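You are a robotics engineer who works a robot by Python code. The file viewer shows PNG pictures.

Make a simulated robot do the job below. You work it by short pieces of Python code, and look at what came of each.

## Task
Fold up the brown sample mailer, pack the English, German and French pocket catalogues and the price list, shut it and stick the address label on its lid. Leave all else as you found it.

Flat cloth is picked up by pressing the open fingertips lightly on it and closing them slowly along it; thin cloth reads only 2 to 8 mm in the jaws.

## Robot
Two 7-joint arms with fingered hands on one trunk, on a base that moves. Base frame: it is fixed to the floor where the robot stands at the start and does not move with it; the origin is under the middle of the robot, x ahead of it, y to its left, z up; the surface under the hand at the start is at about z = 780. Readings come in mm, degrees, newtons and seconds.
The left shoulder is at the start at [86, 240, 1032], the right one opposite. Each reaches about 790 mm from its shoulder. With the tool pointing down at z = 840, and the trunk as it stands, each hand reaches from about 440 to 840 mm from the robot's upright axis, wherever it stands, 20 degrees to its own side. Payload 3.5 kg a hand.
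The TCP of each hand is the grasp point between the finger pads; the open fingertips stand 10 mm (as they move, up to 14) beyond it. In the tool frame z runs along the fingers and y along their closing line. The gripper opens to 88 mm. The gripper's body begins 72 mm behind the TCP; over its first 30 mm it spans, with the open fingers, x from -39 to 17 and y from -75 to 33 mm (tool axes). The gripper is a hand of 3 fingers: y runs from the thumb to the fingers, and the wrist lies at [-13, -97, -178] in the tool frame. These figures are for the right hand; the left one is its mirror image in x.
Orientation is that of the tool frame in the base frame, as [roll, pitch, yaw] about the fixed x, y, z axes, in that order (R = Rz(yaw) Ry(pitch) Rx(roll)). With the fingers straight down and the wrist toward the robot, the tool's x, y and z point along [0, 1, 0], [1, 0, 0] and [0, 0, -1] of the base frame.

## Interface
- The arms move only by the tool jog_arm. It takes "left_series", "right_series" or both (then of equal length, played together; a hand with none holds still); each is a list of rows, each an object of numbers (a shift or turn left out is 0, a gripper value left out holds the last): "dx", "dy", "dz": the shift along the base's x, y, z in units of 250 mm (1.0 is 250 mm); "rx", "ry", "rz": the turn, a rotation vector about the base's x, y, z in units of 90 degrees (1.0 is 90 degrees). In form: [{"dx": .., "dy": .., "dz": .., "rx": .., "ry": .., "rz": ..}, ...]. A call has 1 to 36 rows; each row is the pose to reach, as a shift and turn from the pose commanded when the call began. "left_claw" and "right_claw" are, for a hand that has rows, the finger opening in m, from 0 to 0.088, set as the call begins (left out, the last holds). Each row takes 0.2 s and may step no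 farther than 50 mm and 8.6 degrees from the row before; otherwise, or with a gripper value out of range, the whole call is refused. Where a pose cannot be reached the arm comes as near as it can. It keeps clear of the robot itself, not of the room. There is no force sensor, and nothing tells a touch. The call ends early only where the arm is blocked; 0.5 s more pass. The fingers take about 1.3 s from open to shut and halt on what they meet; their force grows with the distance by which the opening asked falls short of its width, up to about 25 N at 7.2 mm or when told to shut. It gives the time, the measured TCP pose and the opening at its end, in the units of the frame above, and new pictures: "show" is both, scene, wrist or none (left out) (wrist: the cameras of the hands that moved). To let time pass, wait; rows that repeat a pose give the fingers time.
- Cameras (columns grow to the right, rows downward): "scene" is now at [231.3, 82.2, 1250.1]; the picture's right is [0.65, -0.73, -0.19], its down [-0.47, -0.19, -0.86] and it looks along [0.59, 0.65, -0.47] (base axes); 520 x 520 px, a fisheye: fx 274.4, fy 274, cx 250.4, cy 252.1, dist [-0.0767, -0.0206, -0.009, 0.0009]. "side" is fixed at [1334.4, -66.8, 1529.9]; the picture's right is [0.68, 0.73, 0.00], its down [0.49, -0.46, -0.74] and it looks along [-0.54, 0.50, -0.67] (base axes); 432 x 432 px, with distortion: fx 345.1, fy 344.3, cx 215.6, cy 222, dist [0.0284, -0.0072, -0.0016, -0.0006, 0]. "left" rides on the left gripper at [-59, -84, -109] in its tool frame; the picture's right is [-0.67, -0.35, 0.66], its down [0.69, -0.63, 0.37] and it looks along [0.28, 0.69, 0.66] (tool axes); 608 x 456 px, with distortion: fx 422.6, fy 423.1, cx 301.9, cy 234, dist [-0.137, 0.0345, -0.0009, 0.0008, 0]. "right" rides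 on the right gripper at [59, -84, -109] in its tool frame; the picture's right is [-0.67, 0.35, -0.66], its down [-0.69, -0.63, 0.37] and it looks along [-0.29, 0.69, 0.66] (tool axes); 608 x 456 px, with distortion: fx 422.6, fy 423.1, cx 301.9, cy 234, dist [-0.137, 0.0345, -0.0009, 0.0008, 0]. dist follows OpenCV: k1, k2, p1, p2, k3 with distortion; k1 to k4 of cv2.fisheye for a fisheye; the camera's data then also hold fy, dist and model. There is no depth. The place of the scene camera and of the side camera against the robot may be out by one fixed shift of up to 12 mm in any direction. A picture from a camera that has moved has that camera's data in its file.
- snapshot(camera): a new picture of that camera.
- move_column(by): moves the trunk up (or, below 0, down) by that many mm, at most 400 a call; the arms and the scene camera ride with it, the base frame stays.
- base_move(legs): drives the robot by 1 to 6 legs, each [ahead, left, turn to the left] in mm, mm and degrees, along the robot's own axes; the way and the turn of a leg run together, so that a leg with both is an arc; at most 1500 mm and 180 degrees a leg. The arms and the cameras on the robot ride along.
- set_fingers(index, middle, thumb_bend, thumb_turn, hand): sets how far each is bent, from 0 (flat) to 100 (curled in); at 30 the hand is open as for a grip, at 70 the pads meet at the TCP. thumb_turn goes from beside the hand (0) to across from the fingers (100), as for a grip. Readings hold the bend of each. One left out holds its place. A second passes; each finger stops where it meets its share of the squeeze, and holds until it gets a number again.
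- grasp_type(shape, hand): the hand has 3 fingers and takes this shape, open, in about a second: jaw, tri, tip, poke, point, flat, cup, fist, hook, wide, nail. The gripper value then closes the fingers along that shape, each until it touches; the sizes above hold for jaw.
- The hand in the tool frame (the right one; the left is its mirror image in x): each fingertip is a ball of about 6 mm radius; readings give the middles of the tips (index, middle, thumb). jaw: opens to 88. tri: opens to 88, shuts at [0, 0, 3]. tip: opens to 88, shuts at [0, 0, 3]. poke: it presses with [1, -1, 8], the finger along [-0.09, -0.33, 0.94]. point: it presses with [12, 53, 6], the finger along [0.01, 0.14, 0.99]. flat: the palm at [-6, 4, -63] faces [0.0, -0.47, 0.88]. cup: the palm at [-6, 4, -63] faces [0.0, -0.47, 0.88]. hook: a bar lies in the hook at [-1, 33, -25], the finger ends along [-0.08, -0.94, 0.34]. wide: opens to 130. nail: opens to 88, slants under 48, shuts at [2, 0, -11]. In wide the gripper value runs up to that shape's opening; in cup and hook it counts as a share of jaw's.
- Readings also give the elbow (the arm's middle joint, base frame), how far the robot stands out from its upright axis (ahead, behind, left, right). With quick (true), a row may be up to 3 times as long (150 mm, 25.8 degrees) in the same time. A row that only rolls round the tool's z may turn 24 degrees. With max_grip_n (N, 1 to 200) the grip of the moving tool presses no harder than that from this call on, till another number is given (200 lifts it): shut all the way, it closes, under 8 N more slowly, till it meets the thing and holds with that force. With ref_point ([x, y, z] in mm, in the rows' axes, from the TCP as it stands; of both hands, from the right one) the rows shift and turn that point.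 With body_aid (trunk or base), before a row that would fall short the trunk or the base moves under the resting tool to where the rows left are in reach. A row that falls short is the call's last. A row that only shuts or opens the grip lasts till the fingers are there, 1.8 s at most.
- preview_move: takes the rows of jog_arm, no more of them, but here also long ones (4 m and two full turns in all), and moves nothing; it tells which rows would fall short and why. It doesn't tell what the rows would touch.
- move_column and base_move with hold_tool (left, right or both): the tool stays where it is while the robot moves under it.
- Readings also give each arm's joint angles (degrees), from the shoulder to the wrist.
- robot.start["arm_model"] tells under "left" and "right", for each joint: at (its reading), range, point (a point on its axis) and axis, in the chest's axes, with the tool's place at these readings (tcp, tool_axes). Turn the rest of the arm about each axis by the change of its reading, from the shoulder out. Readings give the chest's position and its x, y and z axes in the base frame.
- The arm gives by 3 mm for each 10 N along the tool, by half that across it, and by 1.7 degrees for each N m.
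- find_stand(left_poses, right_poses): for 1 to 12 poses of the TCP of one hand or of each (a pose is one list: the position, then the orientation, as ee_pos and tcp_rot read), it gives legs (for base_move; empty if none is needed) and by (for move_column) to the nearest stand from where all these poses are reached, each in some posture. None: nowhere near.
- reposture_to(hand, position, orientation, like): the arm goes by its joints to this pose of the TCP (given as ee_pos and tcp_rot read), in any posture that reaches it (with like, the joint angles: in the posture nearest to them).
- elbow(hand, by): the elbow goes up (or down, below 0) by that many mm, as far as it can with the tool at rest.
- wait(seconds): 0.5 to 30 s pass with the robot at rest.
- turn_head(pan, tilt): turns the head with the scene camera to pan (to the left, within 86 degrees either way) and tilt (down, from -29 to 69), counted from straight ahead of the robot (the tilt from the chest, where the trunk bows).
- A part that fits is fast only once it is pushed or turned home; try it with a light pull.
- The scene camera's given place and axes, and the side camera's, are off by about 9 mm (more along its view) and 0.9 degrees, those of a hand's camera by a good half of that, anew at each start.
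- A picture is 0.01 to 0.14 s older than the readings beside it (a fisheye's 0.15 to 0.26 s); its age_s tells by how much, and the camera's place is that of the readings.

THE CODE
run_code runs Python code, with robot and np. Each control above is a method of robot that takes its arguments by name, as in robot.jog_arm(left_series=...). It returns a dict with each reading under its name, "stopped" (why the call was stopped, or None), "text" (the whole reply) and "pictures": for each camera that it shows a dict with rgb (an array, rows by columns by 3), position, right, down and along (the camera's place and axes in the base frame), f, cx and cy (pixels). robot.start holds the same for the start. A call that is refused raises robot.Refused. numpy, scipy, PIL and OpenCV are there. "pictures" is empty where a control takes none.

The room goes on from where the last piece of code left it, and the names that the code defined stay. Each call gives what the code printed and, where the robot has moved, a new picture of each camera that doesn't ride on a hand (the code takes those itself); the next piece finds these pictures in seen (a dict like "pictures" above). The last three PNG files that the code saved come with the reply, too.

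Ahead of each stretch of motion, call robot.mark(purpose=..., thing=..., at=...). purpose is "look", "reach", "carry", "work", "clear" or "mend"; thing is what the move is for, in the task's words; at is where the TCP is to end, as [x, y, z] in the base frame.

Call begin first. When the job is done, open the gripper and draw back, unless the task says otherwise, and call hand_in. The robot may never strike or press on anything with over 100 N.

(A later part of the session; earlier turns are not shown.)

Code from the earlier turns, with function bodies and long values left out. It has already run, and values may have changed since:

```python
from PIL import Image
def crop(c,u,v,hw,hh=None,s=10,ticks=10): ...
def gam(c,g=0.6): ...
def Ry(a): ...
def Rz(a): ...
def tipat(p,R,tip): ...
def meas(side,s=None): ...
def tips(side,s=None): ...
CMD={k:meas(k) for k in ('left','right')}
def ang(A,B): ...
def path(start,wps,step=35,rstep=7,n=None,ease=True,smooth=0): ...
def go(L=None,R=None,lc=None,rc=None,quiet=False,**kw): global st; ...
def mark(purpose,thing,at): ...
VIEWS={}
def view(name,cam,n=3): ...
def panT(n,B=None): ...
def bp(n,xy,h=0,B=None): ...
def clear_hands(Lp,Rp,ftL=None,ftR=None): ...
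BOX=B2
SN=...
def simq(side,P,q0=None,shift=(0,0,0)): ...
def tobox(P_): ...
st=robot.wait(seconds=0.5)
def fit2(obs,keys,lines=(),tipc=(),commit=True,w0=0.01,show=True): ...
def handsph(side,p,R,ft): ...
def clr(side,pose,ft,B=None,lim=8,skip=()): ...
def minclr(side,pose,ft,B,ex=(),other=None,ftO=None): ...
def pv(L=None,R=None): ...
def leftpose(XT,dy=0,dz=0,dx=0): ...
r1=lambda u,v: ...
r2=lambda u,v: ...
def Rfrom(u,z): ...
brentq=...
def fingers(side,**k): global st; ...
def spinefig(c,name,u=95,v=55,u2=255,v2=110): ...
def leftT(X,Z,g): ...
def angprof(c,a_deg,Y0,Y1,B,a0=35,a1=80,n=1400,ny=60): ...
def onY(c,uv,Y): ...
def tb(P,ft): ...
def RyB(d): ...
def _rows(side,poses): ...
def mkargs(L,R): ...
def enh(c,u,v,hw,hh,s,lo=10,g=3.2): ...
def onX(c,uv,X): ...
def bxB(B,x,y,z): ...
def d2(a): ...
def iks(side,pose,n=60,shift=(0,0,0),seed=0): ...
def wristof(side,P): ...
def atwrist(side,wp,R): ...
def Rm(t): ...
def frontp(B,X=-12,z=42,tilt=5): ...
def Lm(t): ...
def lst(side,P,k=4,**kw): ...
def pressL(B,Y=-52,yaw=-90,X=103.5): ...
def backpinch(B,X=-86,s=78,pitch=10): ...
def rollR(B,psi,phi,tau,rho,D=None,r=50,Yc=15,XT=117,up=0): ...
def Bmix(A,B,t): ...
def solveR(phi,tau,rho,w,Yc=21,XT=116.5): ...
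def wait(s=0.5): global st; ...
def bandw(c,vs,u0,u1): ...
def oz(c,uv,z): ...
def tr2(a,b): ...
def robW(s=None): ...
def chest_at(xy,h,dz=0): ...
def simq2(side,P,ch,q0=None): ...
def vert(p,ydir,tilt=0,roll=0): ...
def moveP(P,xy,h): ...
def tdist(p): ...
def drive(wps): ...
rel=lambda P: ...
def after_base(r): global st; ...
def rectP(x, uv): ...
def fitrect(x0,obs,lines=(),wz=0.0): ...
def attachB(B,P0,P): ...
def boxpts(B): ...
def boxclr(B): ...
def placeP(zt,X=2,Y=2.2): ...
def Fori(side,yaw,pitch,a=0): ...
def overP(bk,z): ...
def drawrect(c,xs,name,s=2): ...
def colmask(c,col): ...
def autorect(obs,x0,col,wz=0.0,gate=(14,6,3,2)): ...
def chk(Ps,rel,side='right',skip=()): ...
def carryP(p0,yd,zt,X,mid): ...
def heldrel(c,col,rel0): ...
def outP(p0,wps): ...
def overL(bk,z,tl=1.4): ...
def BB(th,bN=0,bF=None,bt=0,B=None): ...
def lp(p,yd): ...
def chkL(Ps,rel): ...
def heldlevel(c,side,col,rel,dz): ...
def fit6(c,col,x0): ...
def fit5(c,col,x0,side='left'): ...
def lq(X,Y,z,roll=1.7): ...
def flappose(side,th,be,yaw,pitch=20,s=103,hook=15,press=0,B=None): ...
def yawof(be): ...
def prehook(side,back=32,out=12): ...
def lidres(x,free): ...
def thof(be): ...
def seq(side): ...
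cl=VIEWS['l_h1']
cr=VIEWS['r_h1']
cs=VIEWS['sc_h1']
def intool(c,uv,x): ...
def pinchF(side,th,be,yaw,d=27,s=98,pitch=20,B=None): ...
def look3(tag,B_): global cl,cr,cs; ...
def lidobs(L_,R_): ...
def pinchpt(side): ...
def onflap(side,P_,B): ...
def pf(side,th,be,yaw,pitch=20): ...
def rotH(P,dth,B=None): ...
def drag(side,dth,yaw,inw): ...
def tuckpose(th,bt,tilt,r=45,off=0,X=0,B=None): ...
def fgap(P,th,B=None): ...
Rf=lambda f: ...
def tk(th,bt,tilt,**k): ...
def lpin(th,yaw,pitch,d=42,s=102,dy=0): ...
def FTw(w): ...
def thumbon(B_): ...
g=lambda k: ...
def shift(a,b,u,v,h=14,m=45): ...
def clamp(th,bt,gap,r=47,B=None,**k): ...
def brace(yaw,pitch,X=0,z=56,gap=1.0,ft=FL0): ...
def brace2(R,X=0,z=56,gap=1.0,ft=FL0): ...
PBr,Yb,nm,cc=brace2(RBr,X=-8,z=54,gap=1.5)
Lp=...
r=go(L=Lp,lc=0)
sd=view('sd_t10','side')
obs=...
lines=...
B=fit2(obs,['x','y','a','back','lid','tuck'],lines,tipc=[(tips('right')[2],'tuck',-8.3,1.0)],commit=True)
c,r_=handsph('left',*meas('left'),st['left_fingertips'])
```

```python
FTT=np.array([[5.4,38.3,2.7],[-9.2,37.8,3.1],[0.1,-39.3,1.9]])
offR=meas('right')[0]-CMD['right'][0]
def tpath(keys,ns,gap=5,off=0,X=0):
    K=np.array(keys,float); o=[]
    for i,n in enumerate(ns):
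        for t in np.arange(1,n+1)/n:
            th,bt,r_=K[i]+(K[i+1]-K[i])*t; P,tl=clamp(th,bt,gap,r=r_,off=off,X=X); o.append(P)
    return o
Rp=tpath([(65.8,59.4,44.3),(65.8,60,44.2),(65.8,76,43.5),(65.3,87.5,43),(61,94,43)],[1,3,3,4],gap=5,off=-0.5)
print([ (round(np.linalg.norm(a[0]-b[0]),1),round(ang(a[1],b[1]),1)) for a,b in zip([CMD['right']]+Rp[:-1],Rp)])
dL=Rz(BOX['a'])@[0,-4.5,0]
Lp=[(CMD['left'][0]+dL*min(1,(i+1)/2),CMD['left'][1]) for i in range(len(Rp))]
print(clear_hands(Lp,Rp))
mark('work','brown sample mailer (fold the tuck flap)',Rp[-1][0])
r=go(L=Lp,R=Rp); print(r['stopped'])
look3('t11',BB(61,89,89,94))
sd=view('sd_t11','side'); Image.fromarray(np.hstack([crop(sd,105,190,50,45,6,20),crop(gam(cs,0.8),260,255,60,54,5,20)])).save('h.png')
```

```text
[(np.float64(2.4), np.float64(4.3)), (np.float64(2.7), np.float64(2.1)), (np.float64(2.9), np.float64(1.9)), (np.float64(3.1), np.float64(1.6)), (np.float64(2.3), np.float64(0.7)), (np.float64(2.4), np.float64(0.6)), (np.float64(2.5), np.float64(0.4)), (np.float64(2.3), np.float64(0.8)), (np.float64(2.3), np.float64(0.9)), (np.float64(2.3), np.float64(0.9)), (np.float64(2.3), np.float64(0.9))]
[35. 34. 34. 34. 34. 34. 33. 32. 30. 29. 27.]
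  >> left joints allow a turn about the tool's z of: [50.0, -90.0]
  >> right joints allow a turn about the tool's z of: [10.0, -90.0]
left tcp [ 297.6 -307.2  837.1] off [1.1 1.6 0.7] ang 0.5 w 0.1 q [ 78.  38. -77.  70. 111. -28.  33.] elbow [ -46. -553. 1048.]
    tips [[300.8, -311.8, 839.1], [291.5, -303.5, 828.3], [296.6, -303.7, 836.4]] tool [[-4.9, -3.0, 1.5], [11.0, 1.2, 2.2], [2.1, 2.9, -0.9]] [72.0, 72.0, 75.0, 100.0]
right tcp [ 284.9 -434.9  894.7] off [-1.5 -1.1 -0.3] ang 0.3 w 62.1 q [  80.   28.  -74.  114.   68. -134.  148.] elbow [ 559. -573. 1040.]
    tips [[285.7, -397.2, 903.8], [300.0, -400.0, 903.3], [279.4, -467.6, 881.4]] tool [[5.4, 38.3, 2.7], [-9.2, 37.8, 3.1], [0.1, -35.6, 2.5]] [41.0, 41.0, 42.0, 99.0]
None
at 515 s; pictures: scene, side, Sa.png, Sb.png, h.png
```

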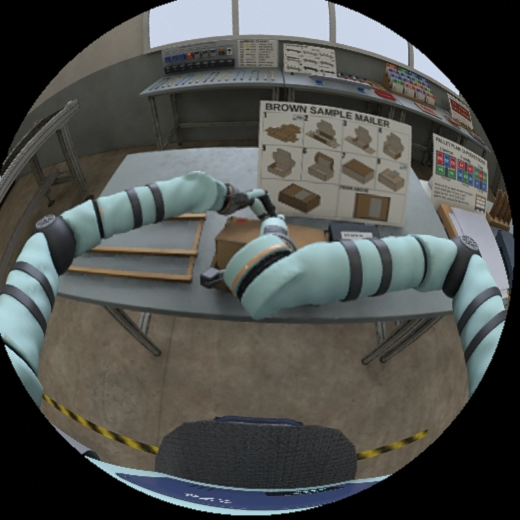

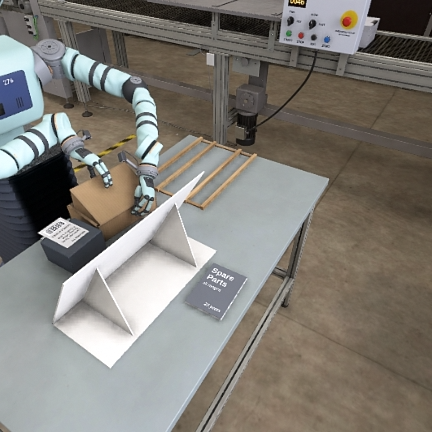

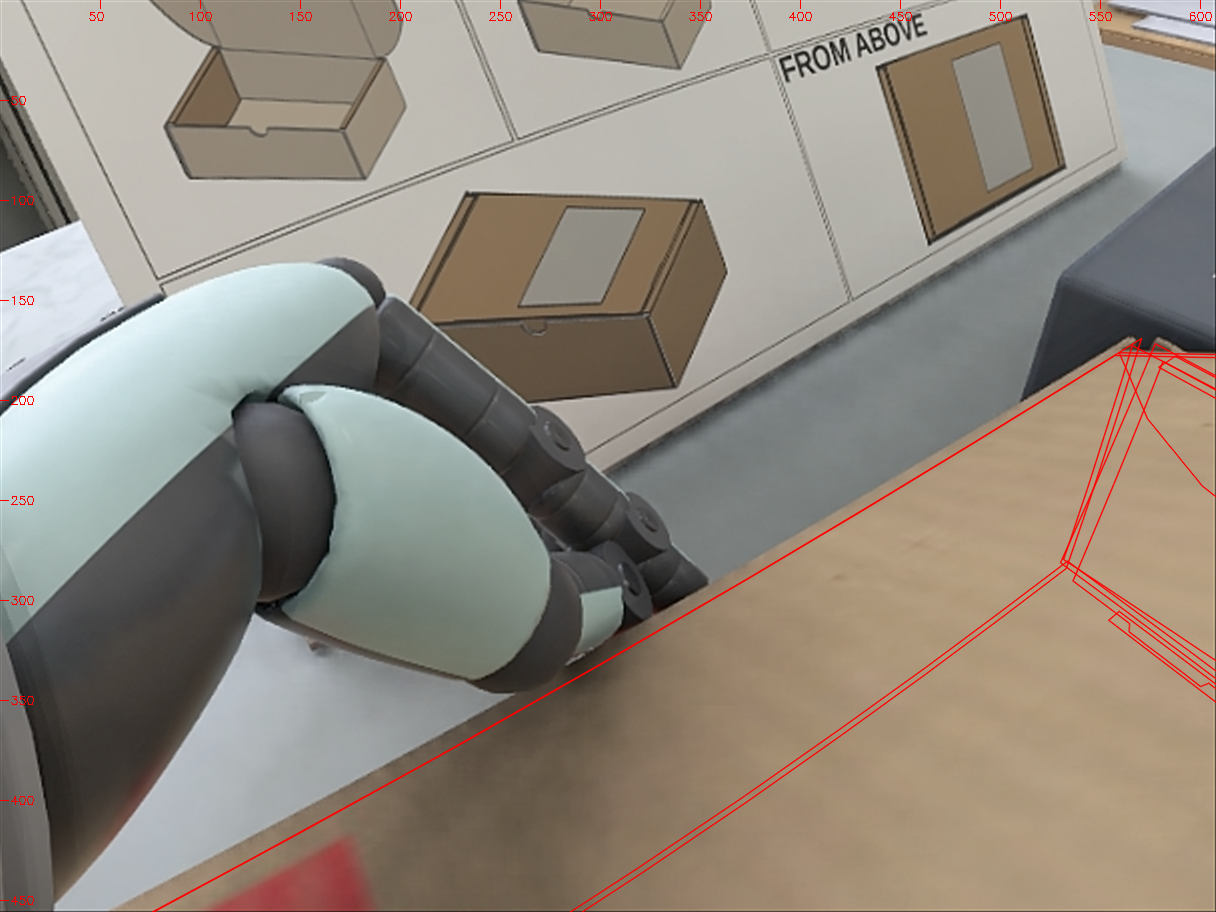

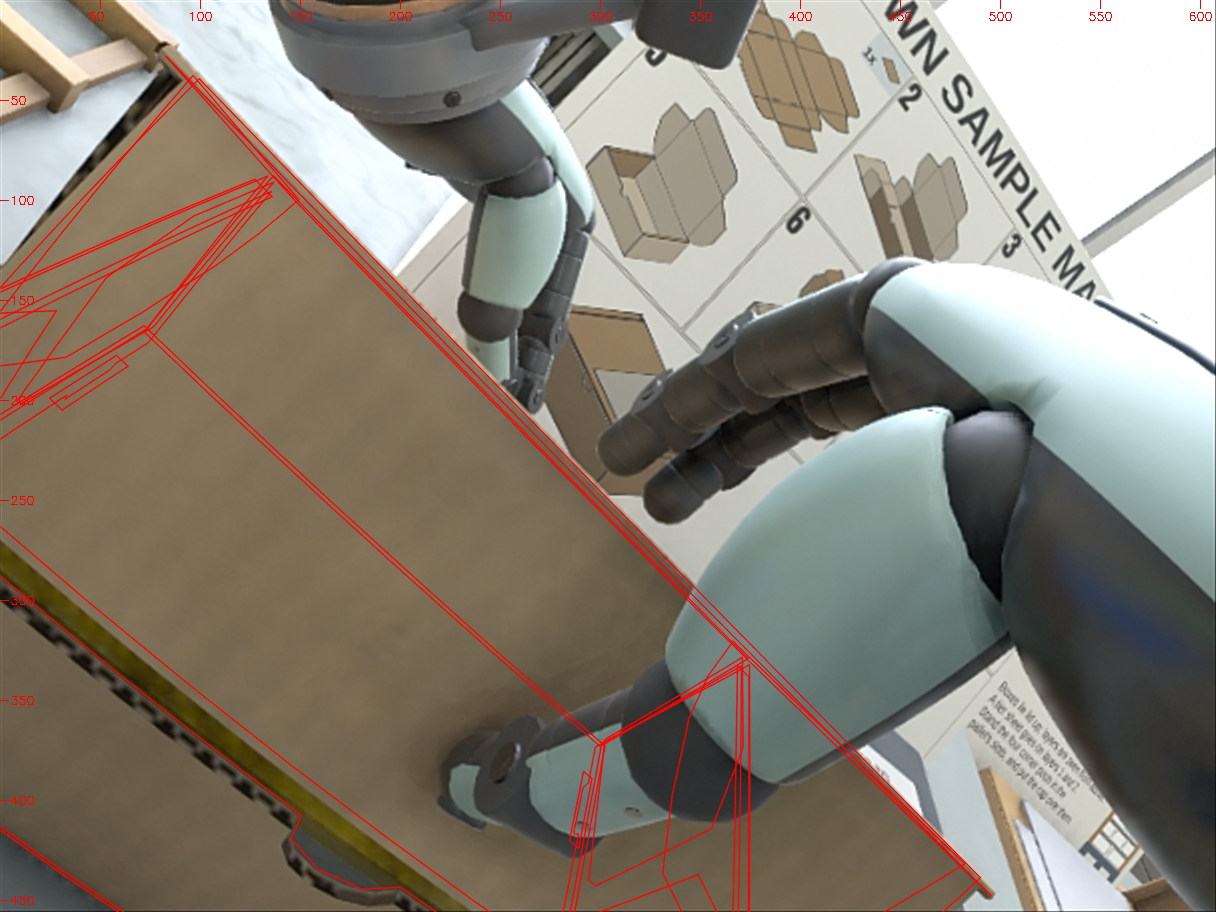

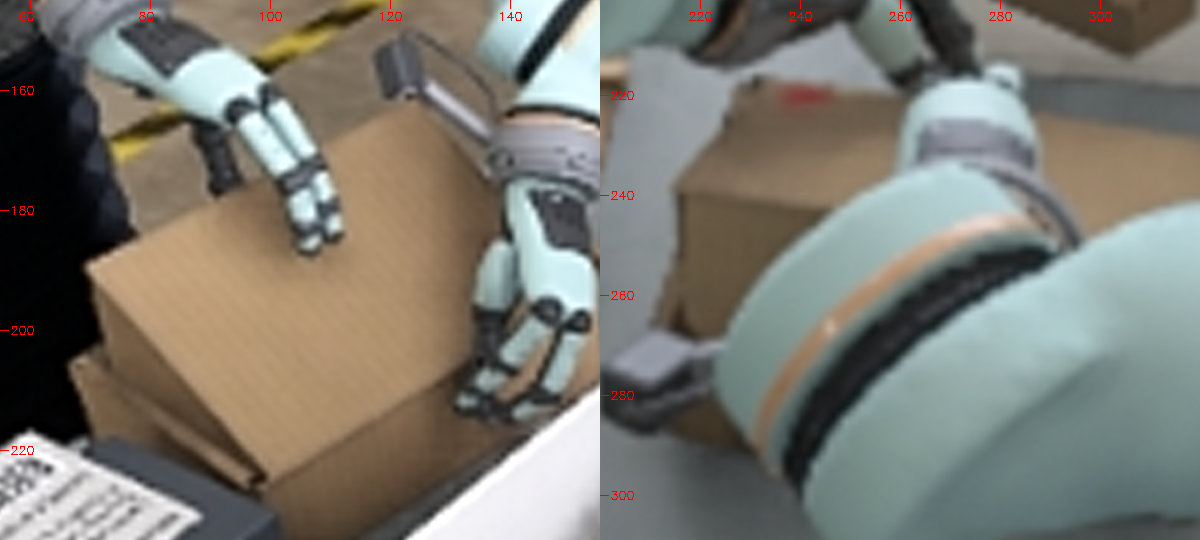

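```python
Image.fromarray(np.hstack([crop(gam(cr,0.6),35,300,35,45,7,10),crop(gam(cr,0.6),185,415,55,45,7,10)])).save('h.png')
Image.fromarray(np.hstack([crop(gam(cr,0.75),85,35,30,30,7,10),crop(gam(cr,0.75),485,435,25,30,7,10),crop(gam(cl,0.75),573,175,30,30,7,10)])).save('Sb.png')
```

```text
at 515 s; pictures: h.png, Sb.png
```

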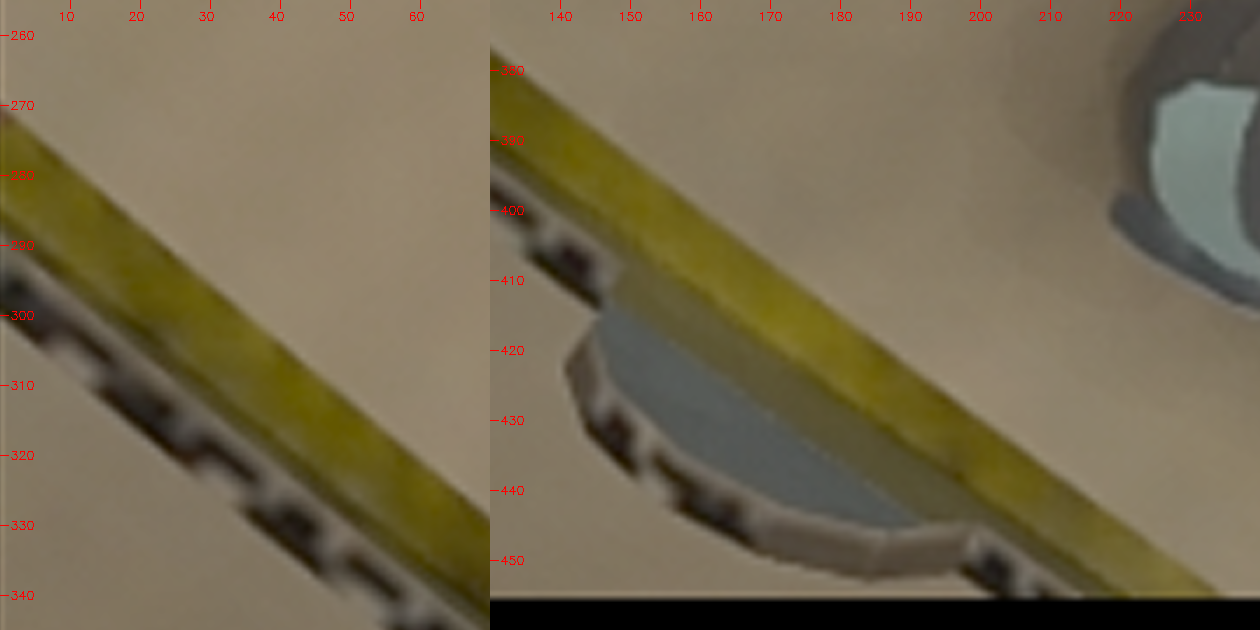

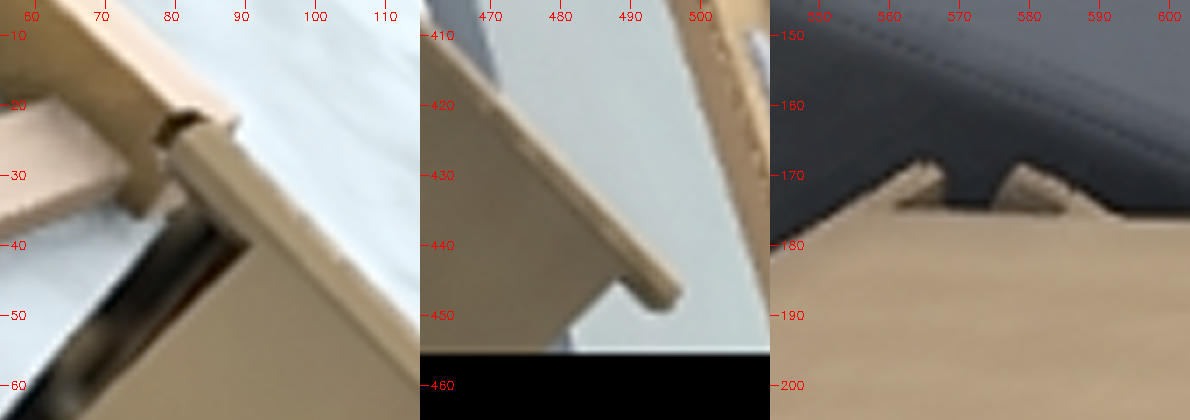

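```python
BOX.update(lid=66,tuck=95)
obs=[(cr,('lid',(-99.5,280.8),-2),(83,21)),(cr,('lid',(99.5,280.8),-2),(497.3,446.5)),
(cl,('back',(108.2,141.3),-2),(565,167.7)),(cl,('outF',(180.2,72.5),-2),(579,168.5)),
(cr,('front',(-11,-140.5),-2),(146,414.5)),(cr,('front',(11,-140.5),-2),(198,451.5))]
lines=[(cr,('tuck',(-95,344.5),(95,344.5),-2),(0,270.5)),(cr,('tuck',(-95,344.5),(95,344.5),-2),(234,455)),(cr,('front',(-108,-140.5),(108,-140.5),0),(0,289)),(cr,('front',(-108,-140.5),(108,-140.5),0),(130,392)),(cl,('back',(-108,141.3),(108,141.3),-2),(55,455)),(cl,('lid',(99.5,141.3),(99.5,280),-2),(603,176))]
B=fit2(obs,['x','y','a','back','lid','tuck'],lines,tipc=[(tips('right')[2],'tuck',-8.3,2.0)],commit=True)
thumbon(B); print('theta',B['back']+B['lid']-90, minclr('left',meas('left'),st['left_fingertips'],BOX))
for nm,pt in (('lid end',bp('lid',(0,280.8),-1)),('tuck tip',bp('tuck',(0,344.5),-1)),('hinge',bp('back',(0,141.3),-1)),('front top',bp('front',(30,-140.5),0))): print(nm,tobox(pt).round(1))
print(tobox(tips('right')).round(1))
```

```text
{'x': 289.0, 'y': -401.3, 'a': -9.8, 'back': 85.1, 'lid': 66.5, 'tuck': 94.8} resid [[0.9, 3.6], [-2.1, -1.4], [0.0, -0.3], [2.0, 1.6], [-0.1, -2.2], [-1.6, -2.8]] [1.2, 1.7, -0.3, -1.2, -2.6, 1.8, 3.9]
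thumb on tuck X,r,h 1.8 41.7 -6.4 finger gap,s [ 3.6 90.1]
theta 61.58031289806513 (3.2, 'back:t3')
lid end [  0.  -45.4 135.1]
tuck tip [  0.  -70.9  76.8]
hinge [-0.  77.3 68.7]
front top [ 30.  -70.9  68.2]
[[ -4.    3.4 121.4]
 [ 10.7   3.1 120.9]
 [  1.8 -67.   99. ]]
at 515 s; pictures: none, as the robot has not moved
```

```python
FTT=np.array(st['right_fingertips'],float); offR=meas('right')[0]-CMD['right'][0]
def tpath(keys,ns,off=0,X=0):
    K=np.array(keys,float); o=[]
    for i,n in enumerate(ns):
        for t in np.arange(1,n+1)/n:
            th,bt,r_,gap=K[i]+(K[i+1]-K[i])*t; P,tl=clamp(th,bt,gap,r=r_,off=off,X=X); o.append(P)
    return o
Rp=tpath([(61.6,94.8,41.7,3.6),(61.5,104.5,41.7,2),(63,106,41.5,0),(70,104,40,-0.5)],[3,1,3],off=-1.9,X=1.5)
print([ (round(float(np.linalg.norm(a[0]-b[0])),1),round(float(ang(a[1],b[1])),1)) for a,b in zip([CMD['right']]+Rp[:-1],Rp)])
print(clear_hands([meas('left')],Rp)); Bq=BB(70,89,89,104)
print(clr('right',(Rp[-1][0]+offR,Rp[-1][1]),FTT,Bq,lim=12),tobox(Rp[-1][0]+offR+FTT@Rp[-1][1].T).round(1),tobox(bp('tuck',(0,344.5),-1,Bq)).round(1))
print(pv(R=Rp))
```

```text
[(2.6, 0.5), (2.7, 0.7), (2.7, 0.9), (4.4, 1.0), (4.3, 1.7), (4.3, 1.7), (4.3, 1.7)]
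[28. 27. 26. 27. 30. 33. 36.]
['front:t_tip:9', 'lid:m_tip:-0', 'tuck:t_tip:-2'] [[ -3.8   6.2 102.2]
 [ 10.8   5.9 101.7]
 [  1.5 -63.3  77.2]] [ -0.  -60.4  53.1]
every row is in reach
at 515 s; pictures: scene, side
```

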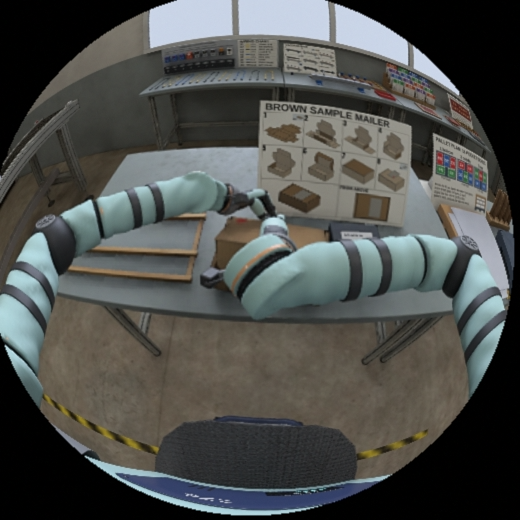

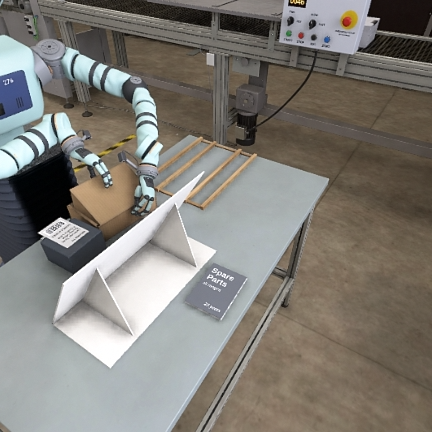

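```python
mark('work','brown sample mailer (tuck the flap inside the front wall)',Rp[-1][0])
r=go(R=Rp); print(r['stopped'])
look3('t12',BB(70,89,89,104))
sd=view('sd_t12','side'); Image.fromarray(np.hstack([crop(sd,105,190,50,45,6,20),crop(gam(cs,0.8),260,255,60,54,5,20)])).save('h.png')
```

```text
>> right joints allow a turn about the tool's z of: [20.0, -90.0]
left tcp [ 297.7 -307.3  837.1] off [1.2 1.6 0.7] ang 0.5 w 0.1 q [ 78.  38. -77.  70. 111. -28.  33.] elbow [ -47. -555. 1046.]
    tips [[300.9, -311.8, 839.1], [291.6, -303.5, 828.3], [296.7, -303.8, 836.4]] tool [[-4.9, -3.0, 1.5], [11.0, 1.2, 2.2], [2.1, 2.9, -0.9]] [72.0, 72.0, 75.0, 100.0]
right tcp [ 285.9 -431.5  875.2] off [-0.9 -0.8  0.8] ang 0.4 w 62.6 q [  78.   27.  -76.  112.   62. -132.  148.] elbow [ 560. -577. 1024.]
    tips [[286.8, -394.1, 885.4], [301.2, -396.9, 884.9], [280.1, -466.7, 859.9]] tool [[5.4, 38.3, 2.7], [-9.2, 37.8, 3.1], [-0.1, -38.8, 2.5]] [41.0, 41.0, 42.0, 99.0]
None
at 517 s; pictures: scene, side, Sa.png, Sb.png, h.png
```

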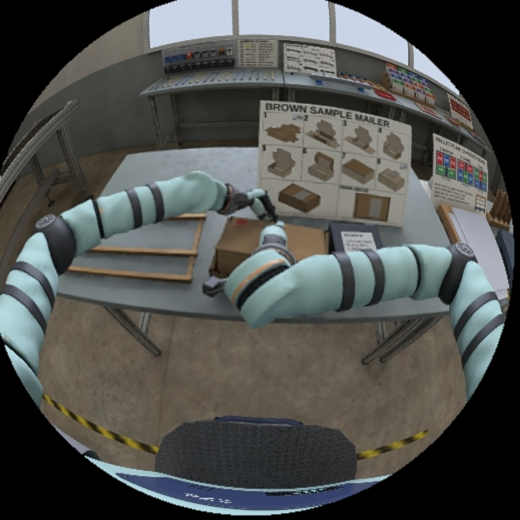

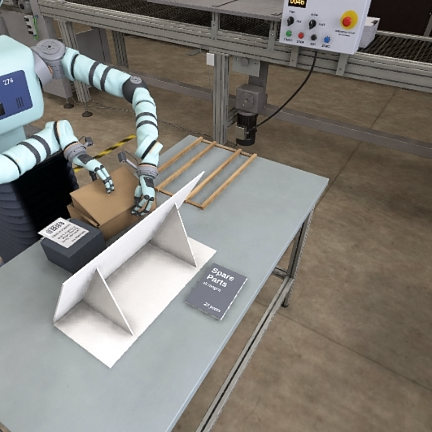

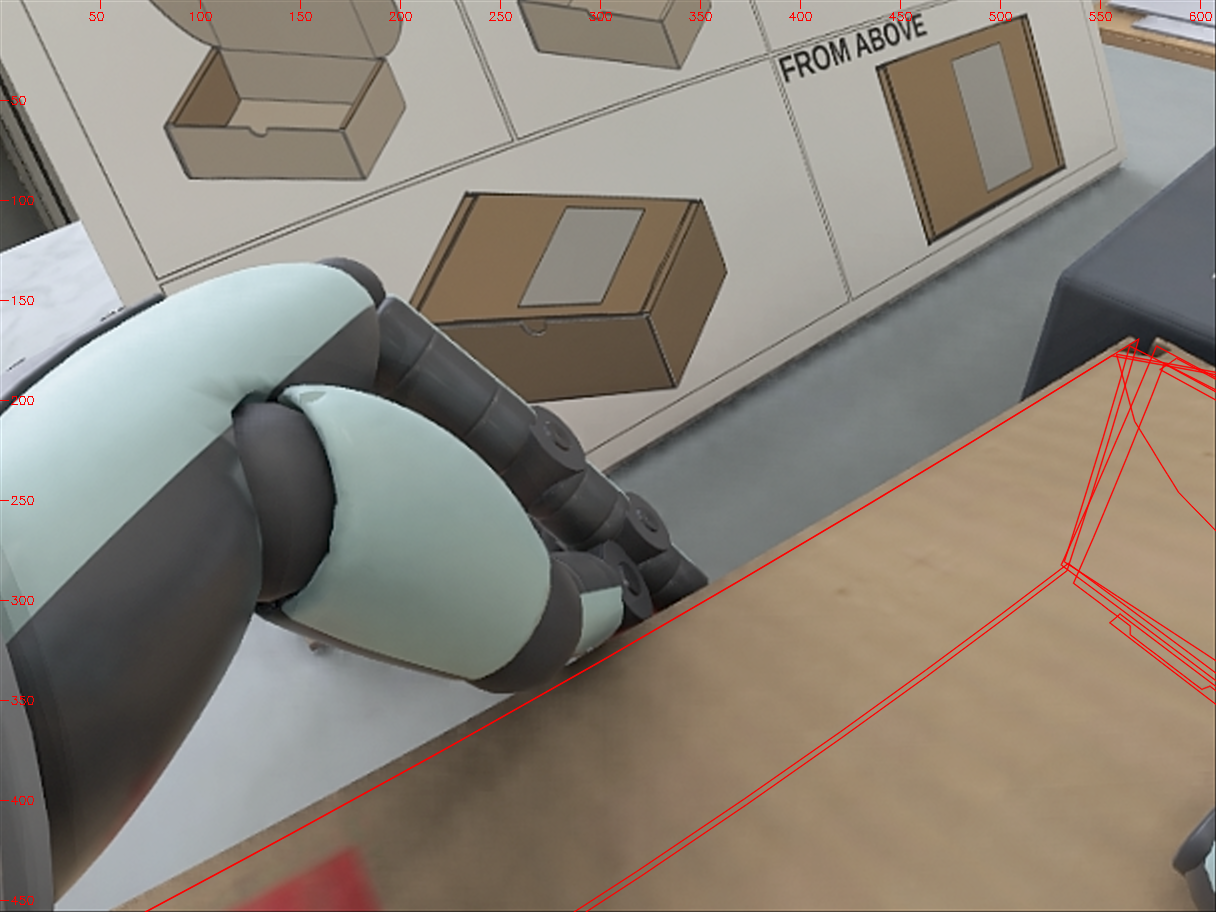

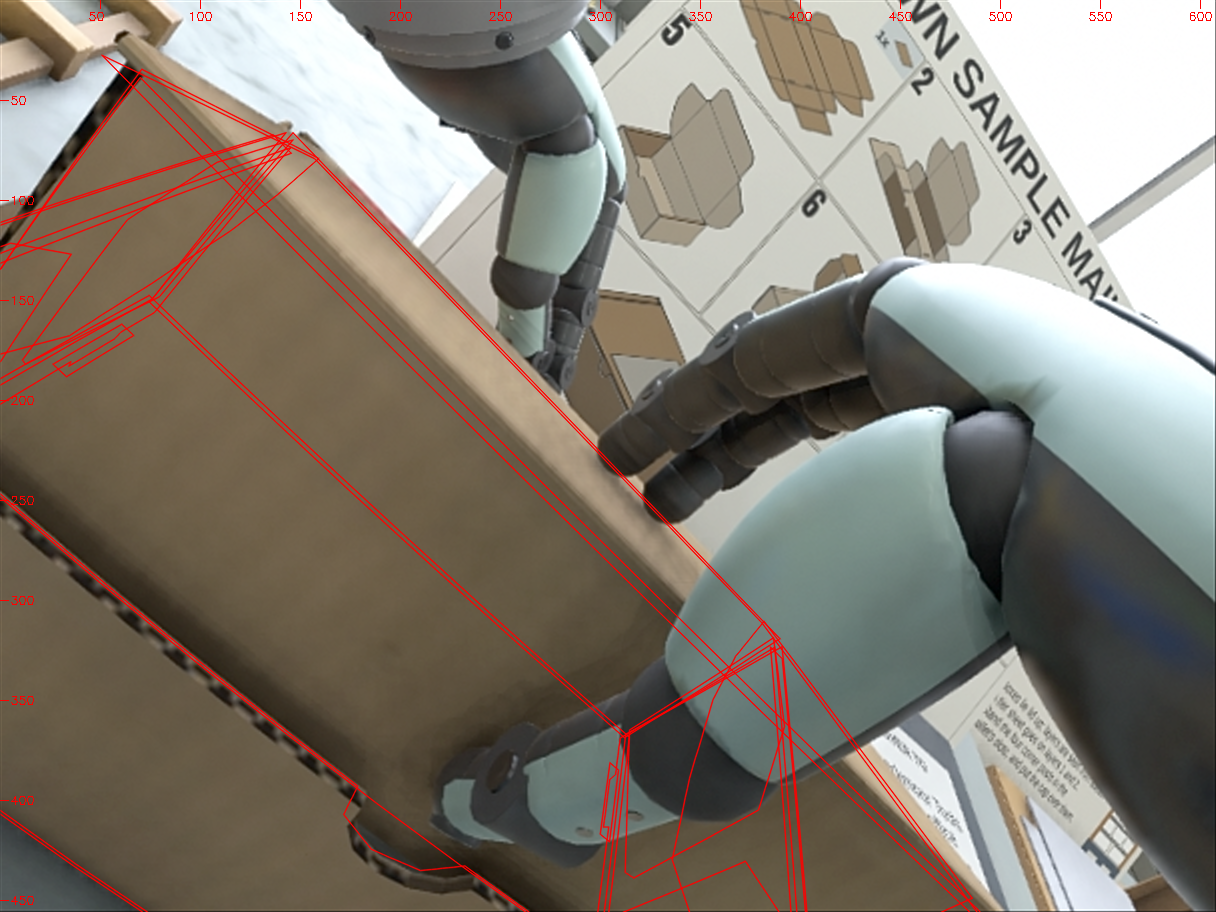

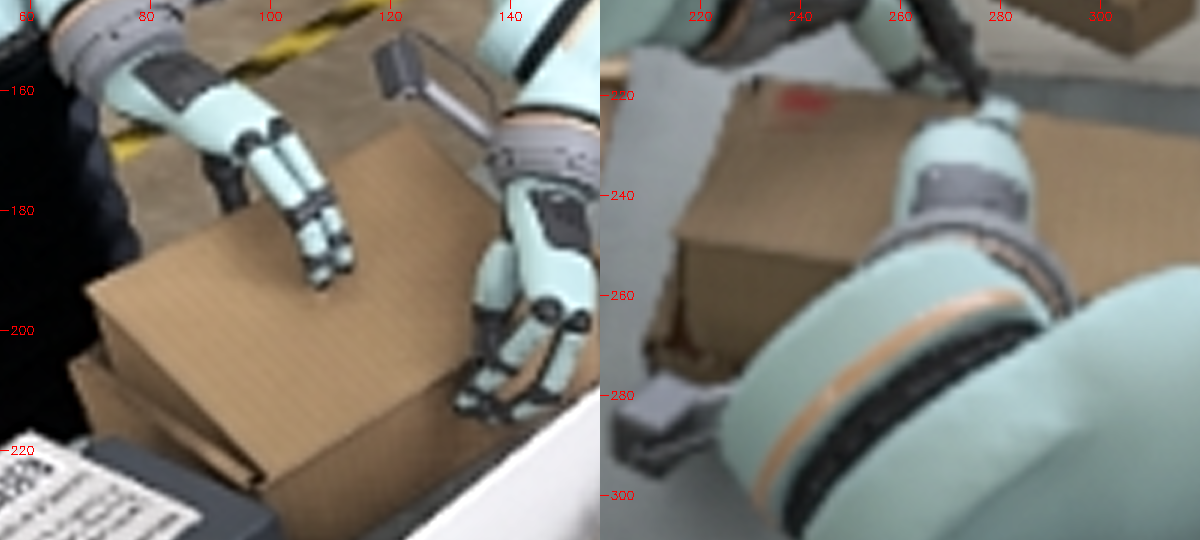

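```python
FTT=np.array(st['right_fingertips'],float); offR=np.array([-1.2,-1.0,0.0])
T=panT('lid',BB(69.5)); q=(tips('right')[:2]-T[:3,3])@T[:3,:3]; print(q-[0,141.3,0])
FM=FTT[:2].mean(0)
def lidpress(th,tilt,s=80,X=3.5,deep=0):
    Bq=BB(th,89,89); p=bp('lid',(X,141.3+s),-8+deep,Bq); P=tipat(p,vert([0,0,0],90+BOX['a'],tilt)[1],FM); return (P[0]-offR,P[1])
Rm=meas('right')[1]; tilt0=np.degrees(np.arcsin(Rm[2,1])); print(tilt0)
keys=[(69.8,tilt0,79,0),(72,10,80,0.5),(76,1,82,1),(82,-5,84,2),(87,-7,85,2.5),(90,-7,85,3)]
Rp=path(CMD['right'],[lidpress(a,b,s=c_,deep=d) for a,b,c_,d in keys[1:]],step=6,rstep=5)
o=simq('right',Rp)
for P,qq in zip(Rp,o):
    Pm=(P[0]+offR,P[1]); th=brentq(lambda t:fgap(Pm,t)[0],55,100); bt=np.interp(th,[69,80,90],[98,91,83])
    print(round(th,1),tobox(Pm[0]+FTT@Pm[1].T).round()[[0,2]].tolist(),clr('right',Pm,FTT,BB(min(th,90),89,89,bt),lim=8),clear_hands([meas('left')],[Pm]),qq[0].round(),np.round(qq[1],1))
print(pv(R=Rp))
```

```text
[[-3.4 78.1 -8.4]
 [11.2 78.3 -7.8]]
19.49987638947209
70.7 [[-4.0, 6.0, 102.0], [2.0, -68.0, 79.0]] ['front:t_tip:8', 'lid:m_tip:-0', 'tuck:t_tip:-2'] [35.] [  78.   27.  -76.  111.   63. -129.  145.] 0.0
71.9 [[-4.0, 4.0, 101.0], [2.0, -71.0, 84.0]] ['lid:m_tip:0', 'tuck:t_tip:2'] [32.] [  79.   28.  -73.  110.   68. -127.  143.] 0.0
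73.7 [[-4.0, 2.0, 98.0], [2.0, -74.0, 89.0]] ['lid:m_tip:0', 'tuck:t_tip:6'] [30.] [  79.   28.  -71.  109.   73. -125.  140.] 0.0
76.1 [[-4.0, 0.0, 96.0], [2.0, -77.0, 92.0]] ['lid:m_tip:-0'] [27.] [  79.   29.  -69.  108.   78. -123.  138.] 0.0
80.6 [[-4.0, -3.0, 90.0], [2.0, -80.0, 93.0]] ['lid:m_tip:-0'] [27.] [  79.   29.  -68.  106.   82. -122.  135.] 0.0
85.7 [[-4.0, -6.0, 82.0], [2.0, -82.0, 90.0]] ['lid:m_tip:-0'] [28.] [  79.   29.  -67.  104.   84. -121.  133.] 0.0
90.1 [[-4.0, -7.0, 76.0], [2.0, -84.0, 85.0]] ['lid:m_tip:-0'] [31.] [  78.   28.  -67.  103.   84. -120.  132.] 0.0
92.1 [[-4.0, -7.0, 73.0], [2.0, -84.0, 83.0]] ['lid:m_tip:-3'] [33.] [  78.   28.  -67.  103.   84. -120.  132.] 0.0
every row is in reach
at 517 s; pictures: scene, side
```

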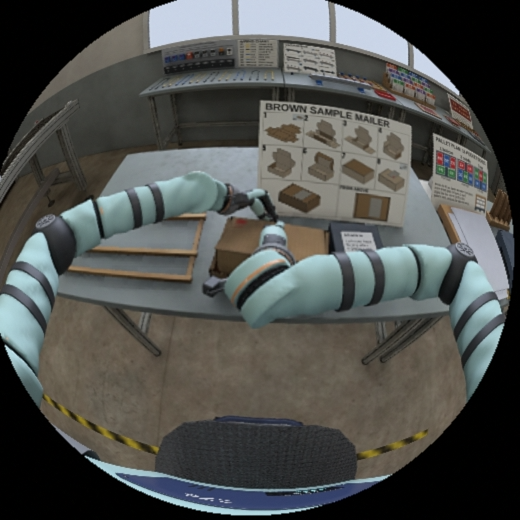

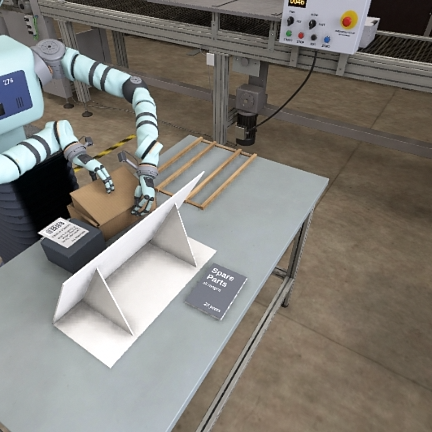

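```python
mark('work','brown sample mailer (press the lid shut)',Rp[-1][0])
r=go(R=Rp); print(r['stopped'])
look3('t13',BB(90,89,89,83))
sd=view('sd_t13','side'); Image.fromarray(np.hstack([crop(sd,105,190,50,45,6,20),crop(gam(cs,0.8),260,255,60,54,5,20)])).save('h.png')
print(tobox(tips('right')).round(1))
```

```text
>> right joints allow a turn about the tool's z of: [30.0, -170.0]
left tcp [ 297.3 -308.6  837. ] off [0.8 0.2 0.6] ang 0.5 w 0.1 q [ 78.  38. -77.  70. 111. -28.  33.] elbow [ -47. -555. 1046.]
    tips [[300.5, -313.1, 839.0], [291.2, -304.9, 828.2], [296.3, -305.1, 836.4]] tool [[-4.9, -3.0, 1.5], [11.0, 1.2, 2.2], [2.1, 2.9, -0.9]] [72.0, 72.0, 75.0, 100.0]
right tcp [ 283.9 -445.   864.7] off [-0.2  0.   2. ] ang 0.2 w 65.0 q [  78.   28.  -67.  104.   84. -120.  133.] elbow [ 566. -575. 1038.]
    tips [[285.9, -408.3, 856.6], [299.4, -412.5, 857.8], [277.6, -482.1, 866.4]] tool [[4.3, 37.1, 3.7], [-9.7, 35.2, 2.8], [-0.1, -37.6, 2.8]] [41.0, 43.0, 39.0, 99.0]
None
[[ -1.9  -7.5  74.2]
 [ 12.1  -9.3  75.4]
 [  2.5 -81.6  84. ]]
at 519 s; pictures: scene, side, Sa.png, Sb.png, h.png
```

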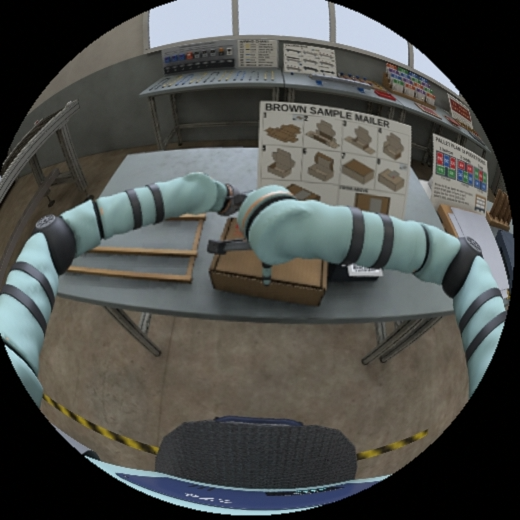

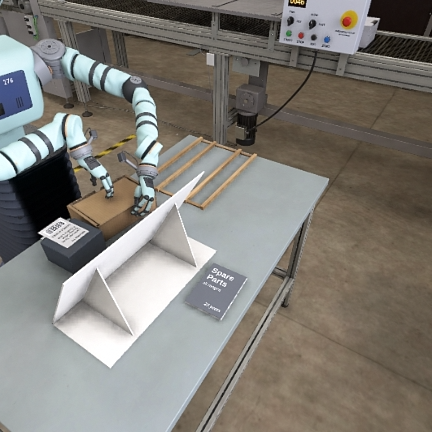

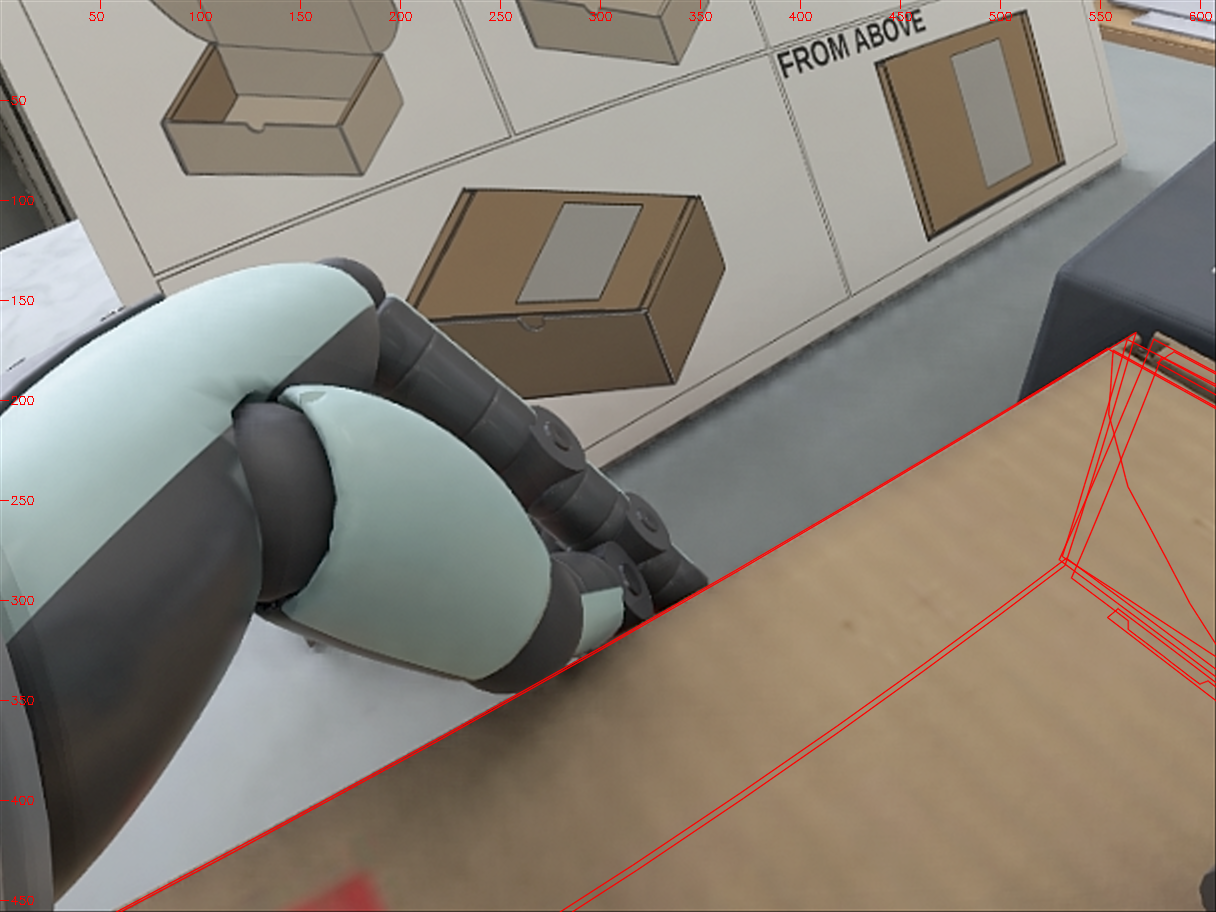

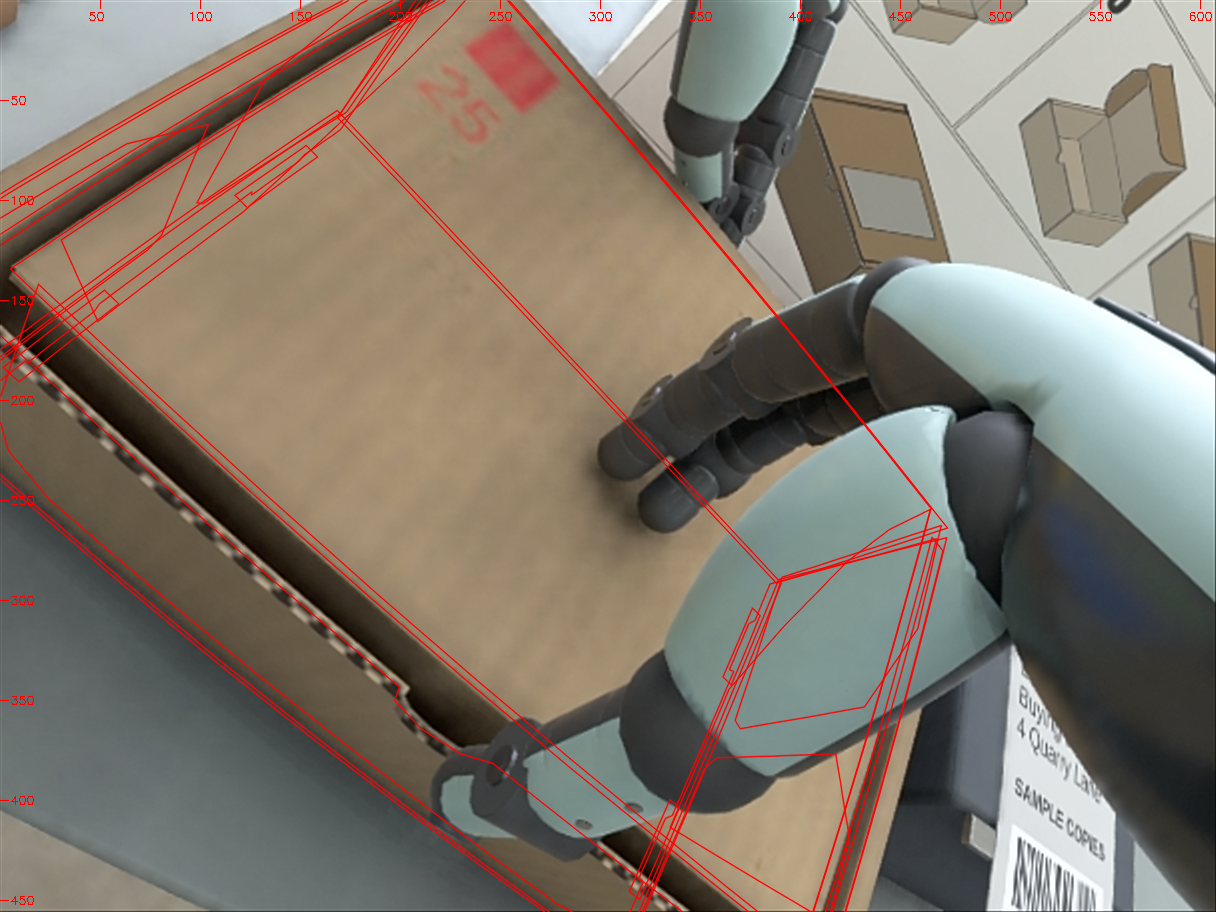

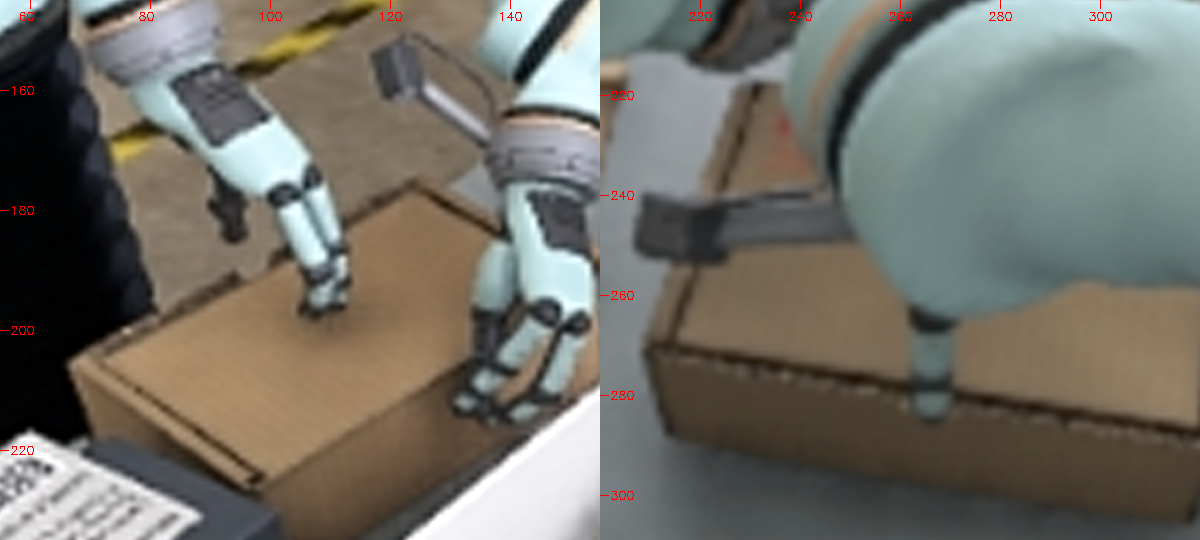

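```python
Image.fromarray(crop(gam(cr,0.7),45,145,45,50,10,10)).save('Sa.png')
Image.fromarray(np.hstack([crop(gam(cr,0.7),225,25,55,25,6,10),crop(gam(cl,0.75),573,180,35,25,6,10)])).save('Sb.png')
Image.fromarray(np.hstack([crop(gam(cr,0.7),210,350,35,40,7,10),crop(gam(cr,0.7),430,410,45,40,7,10)])).save('h.png')
```

```text
at 519 s; pictures: Sa.png, Sb.png, h.png
```

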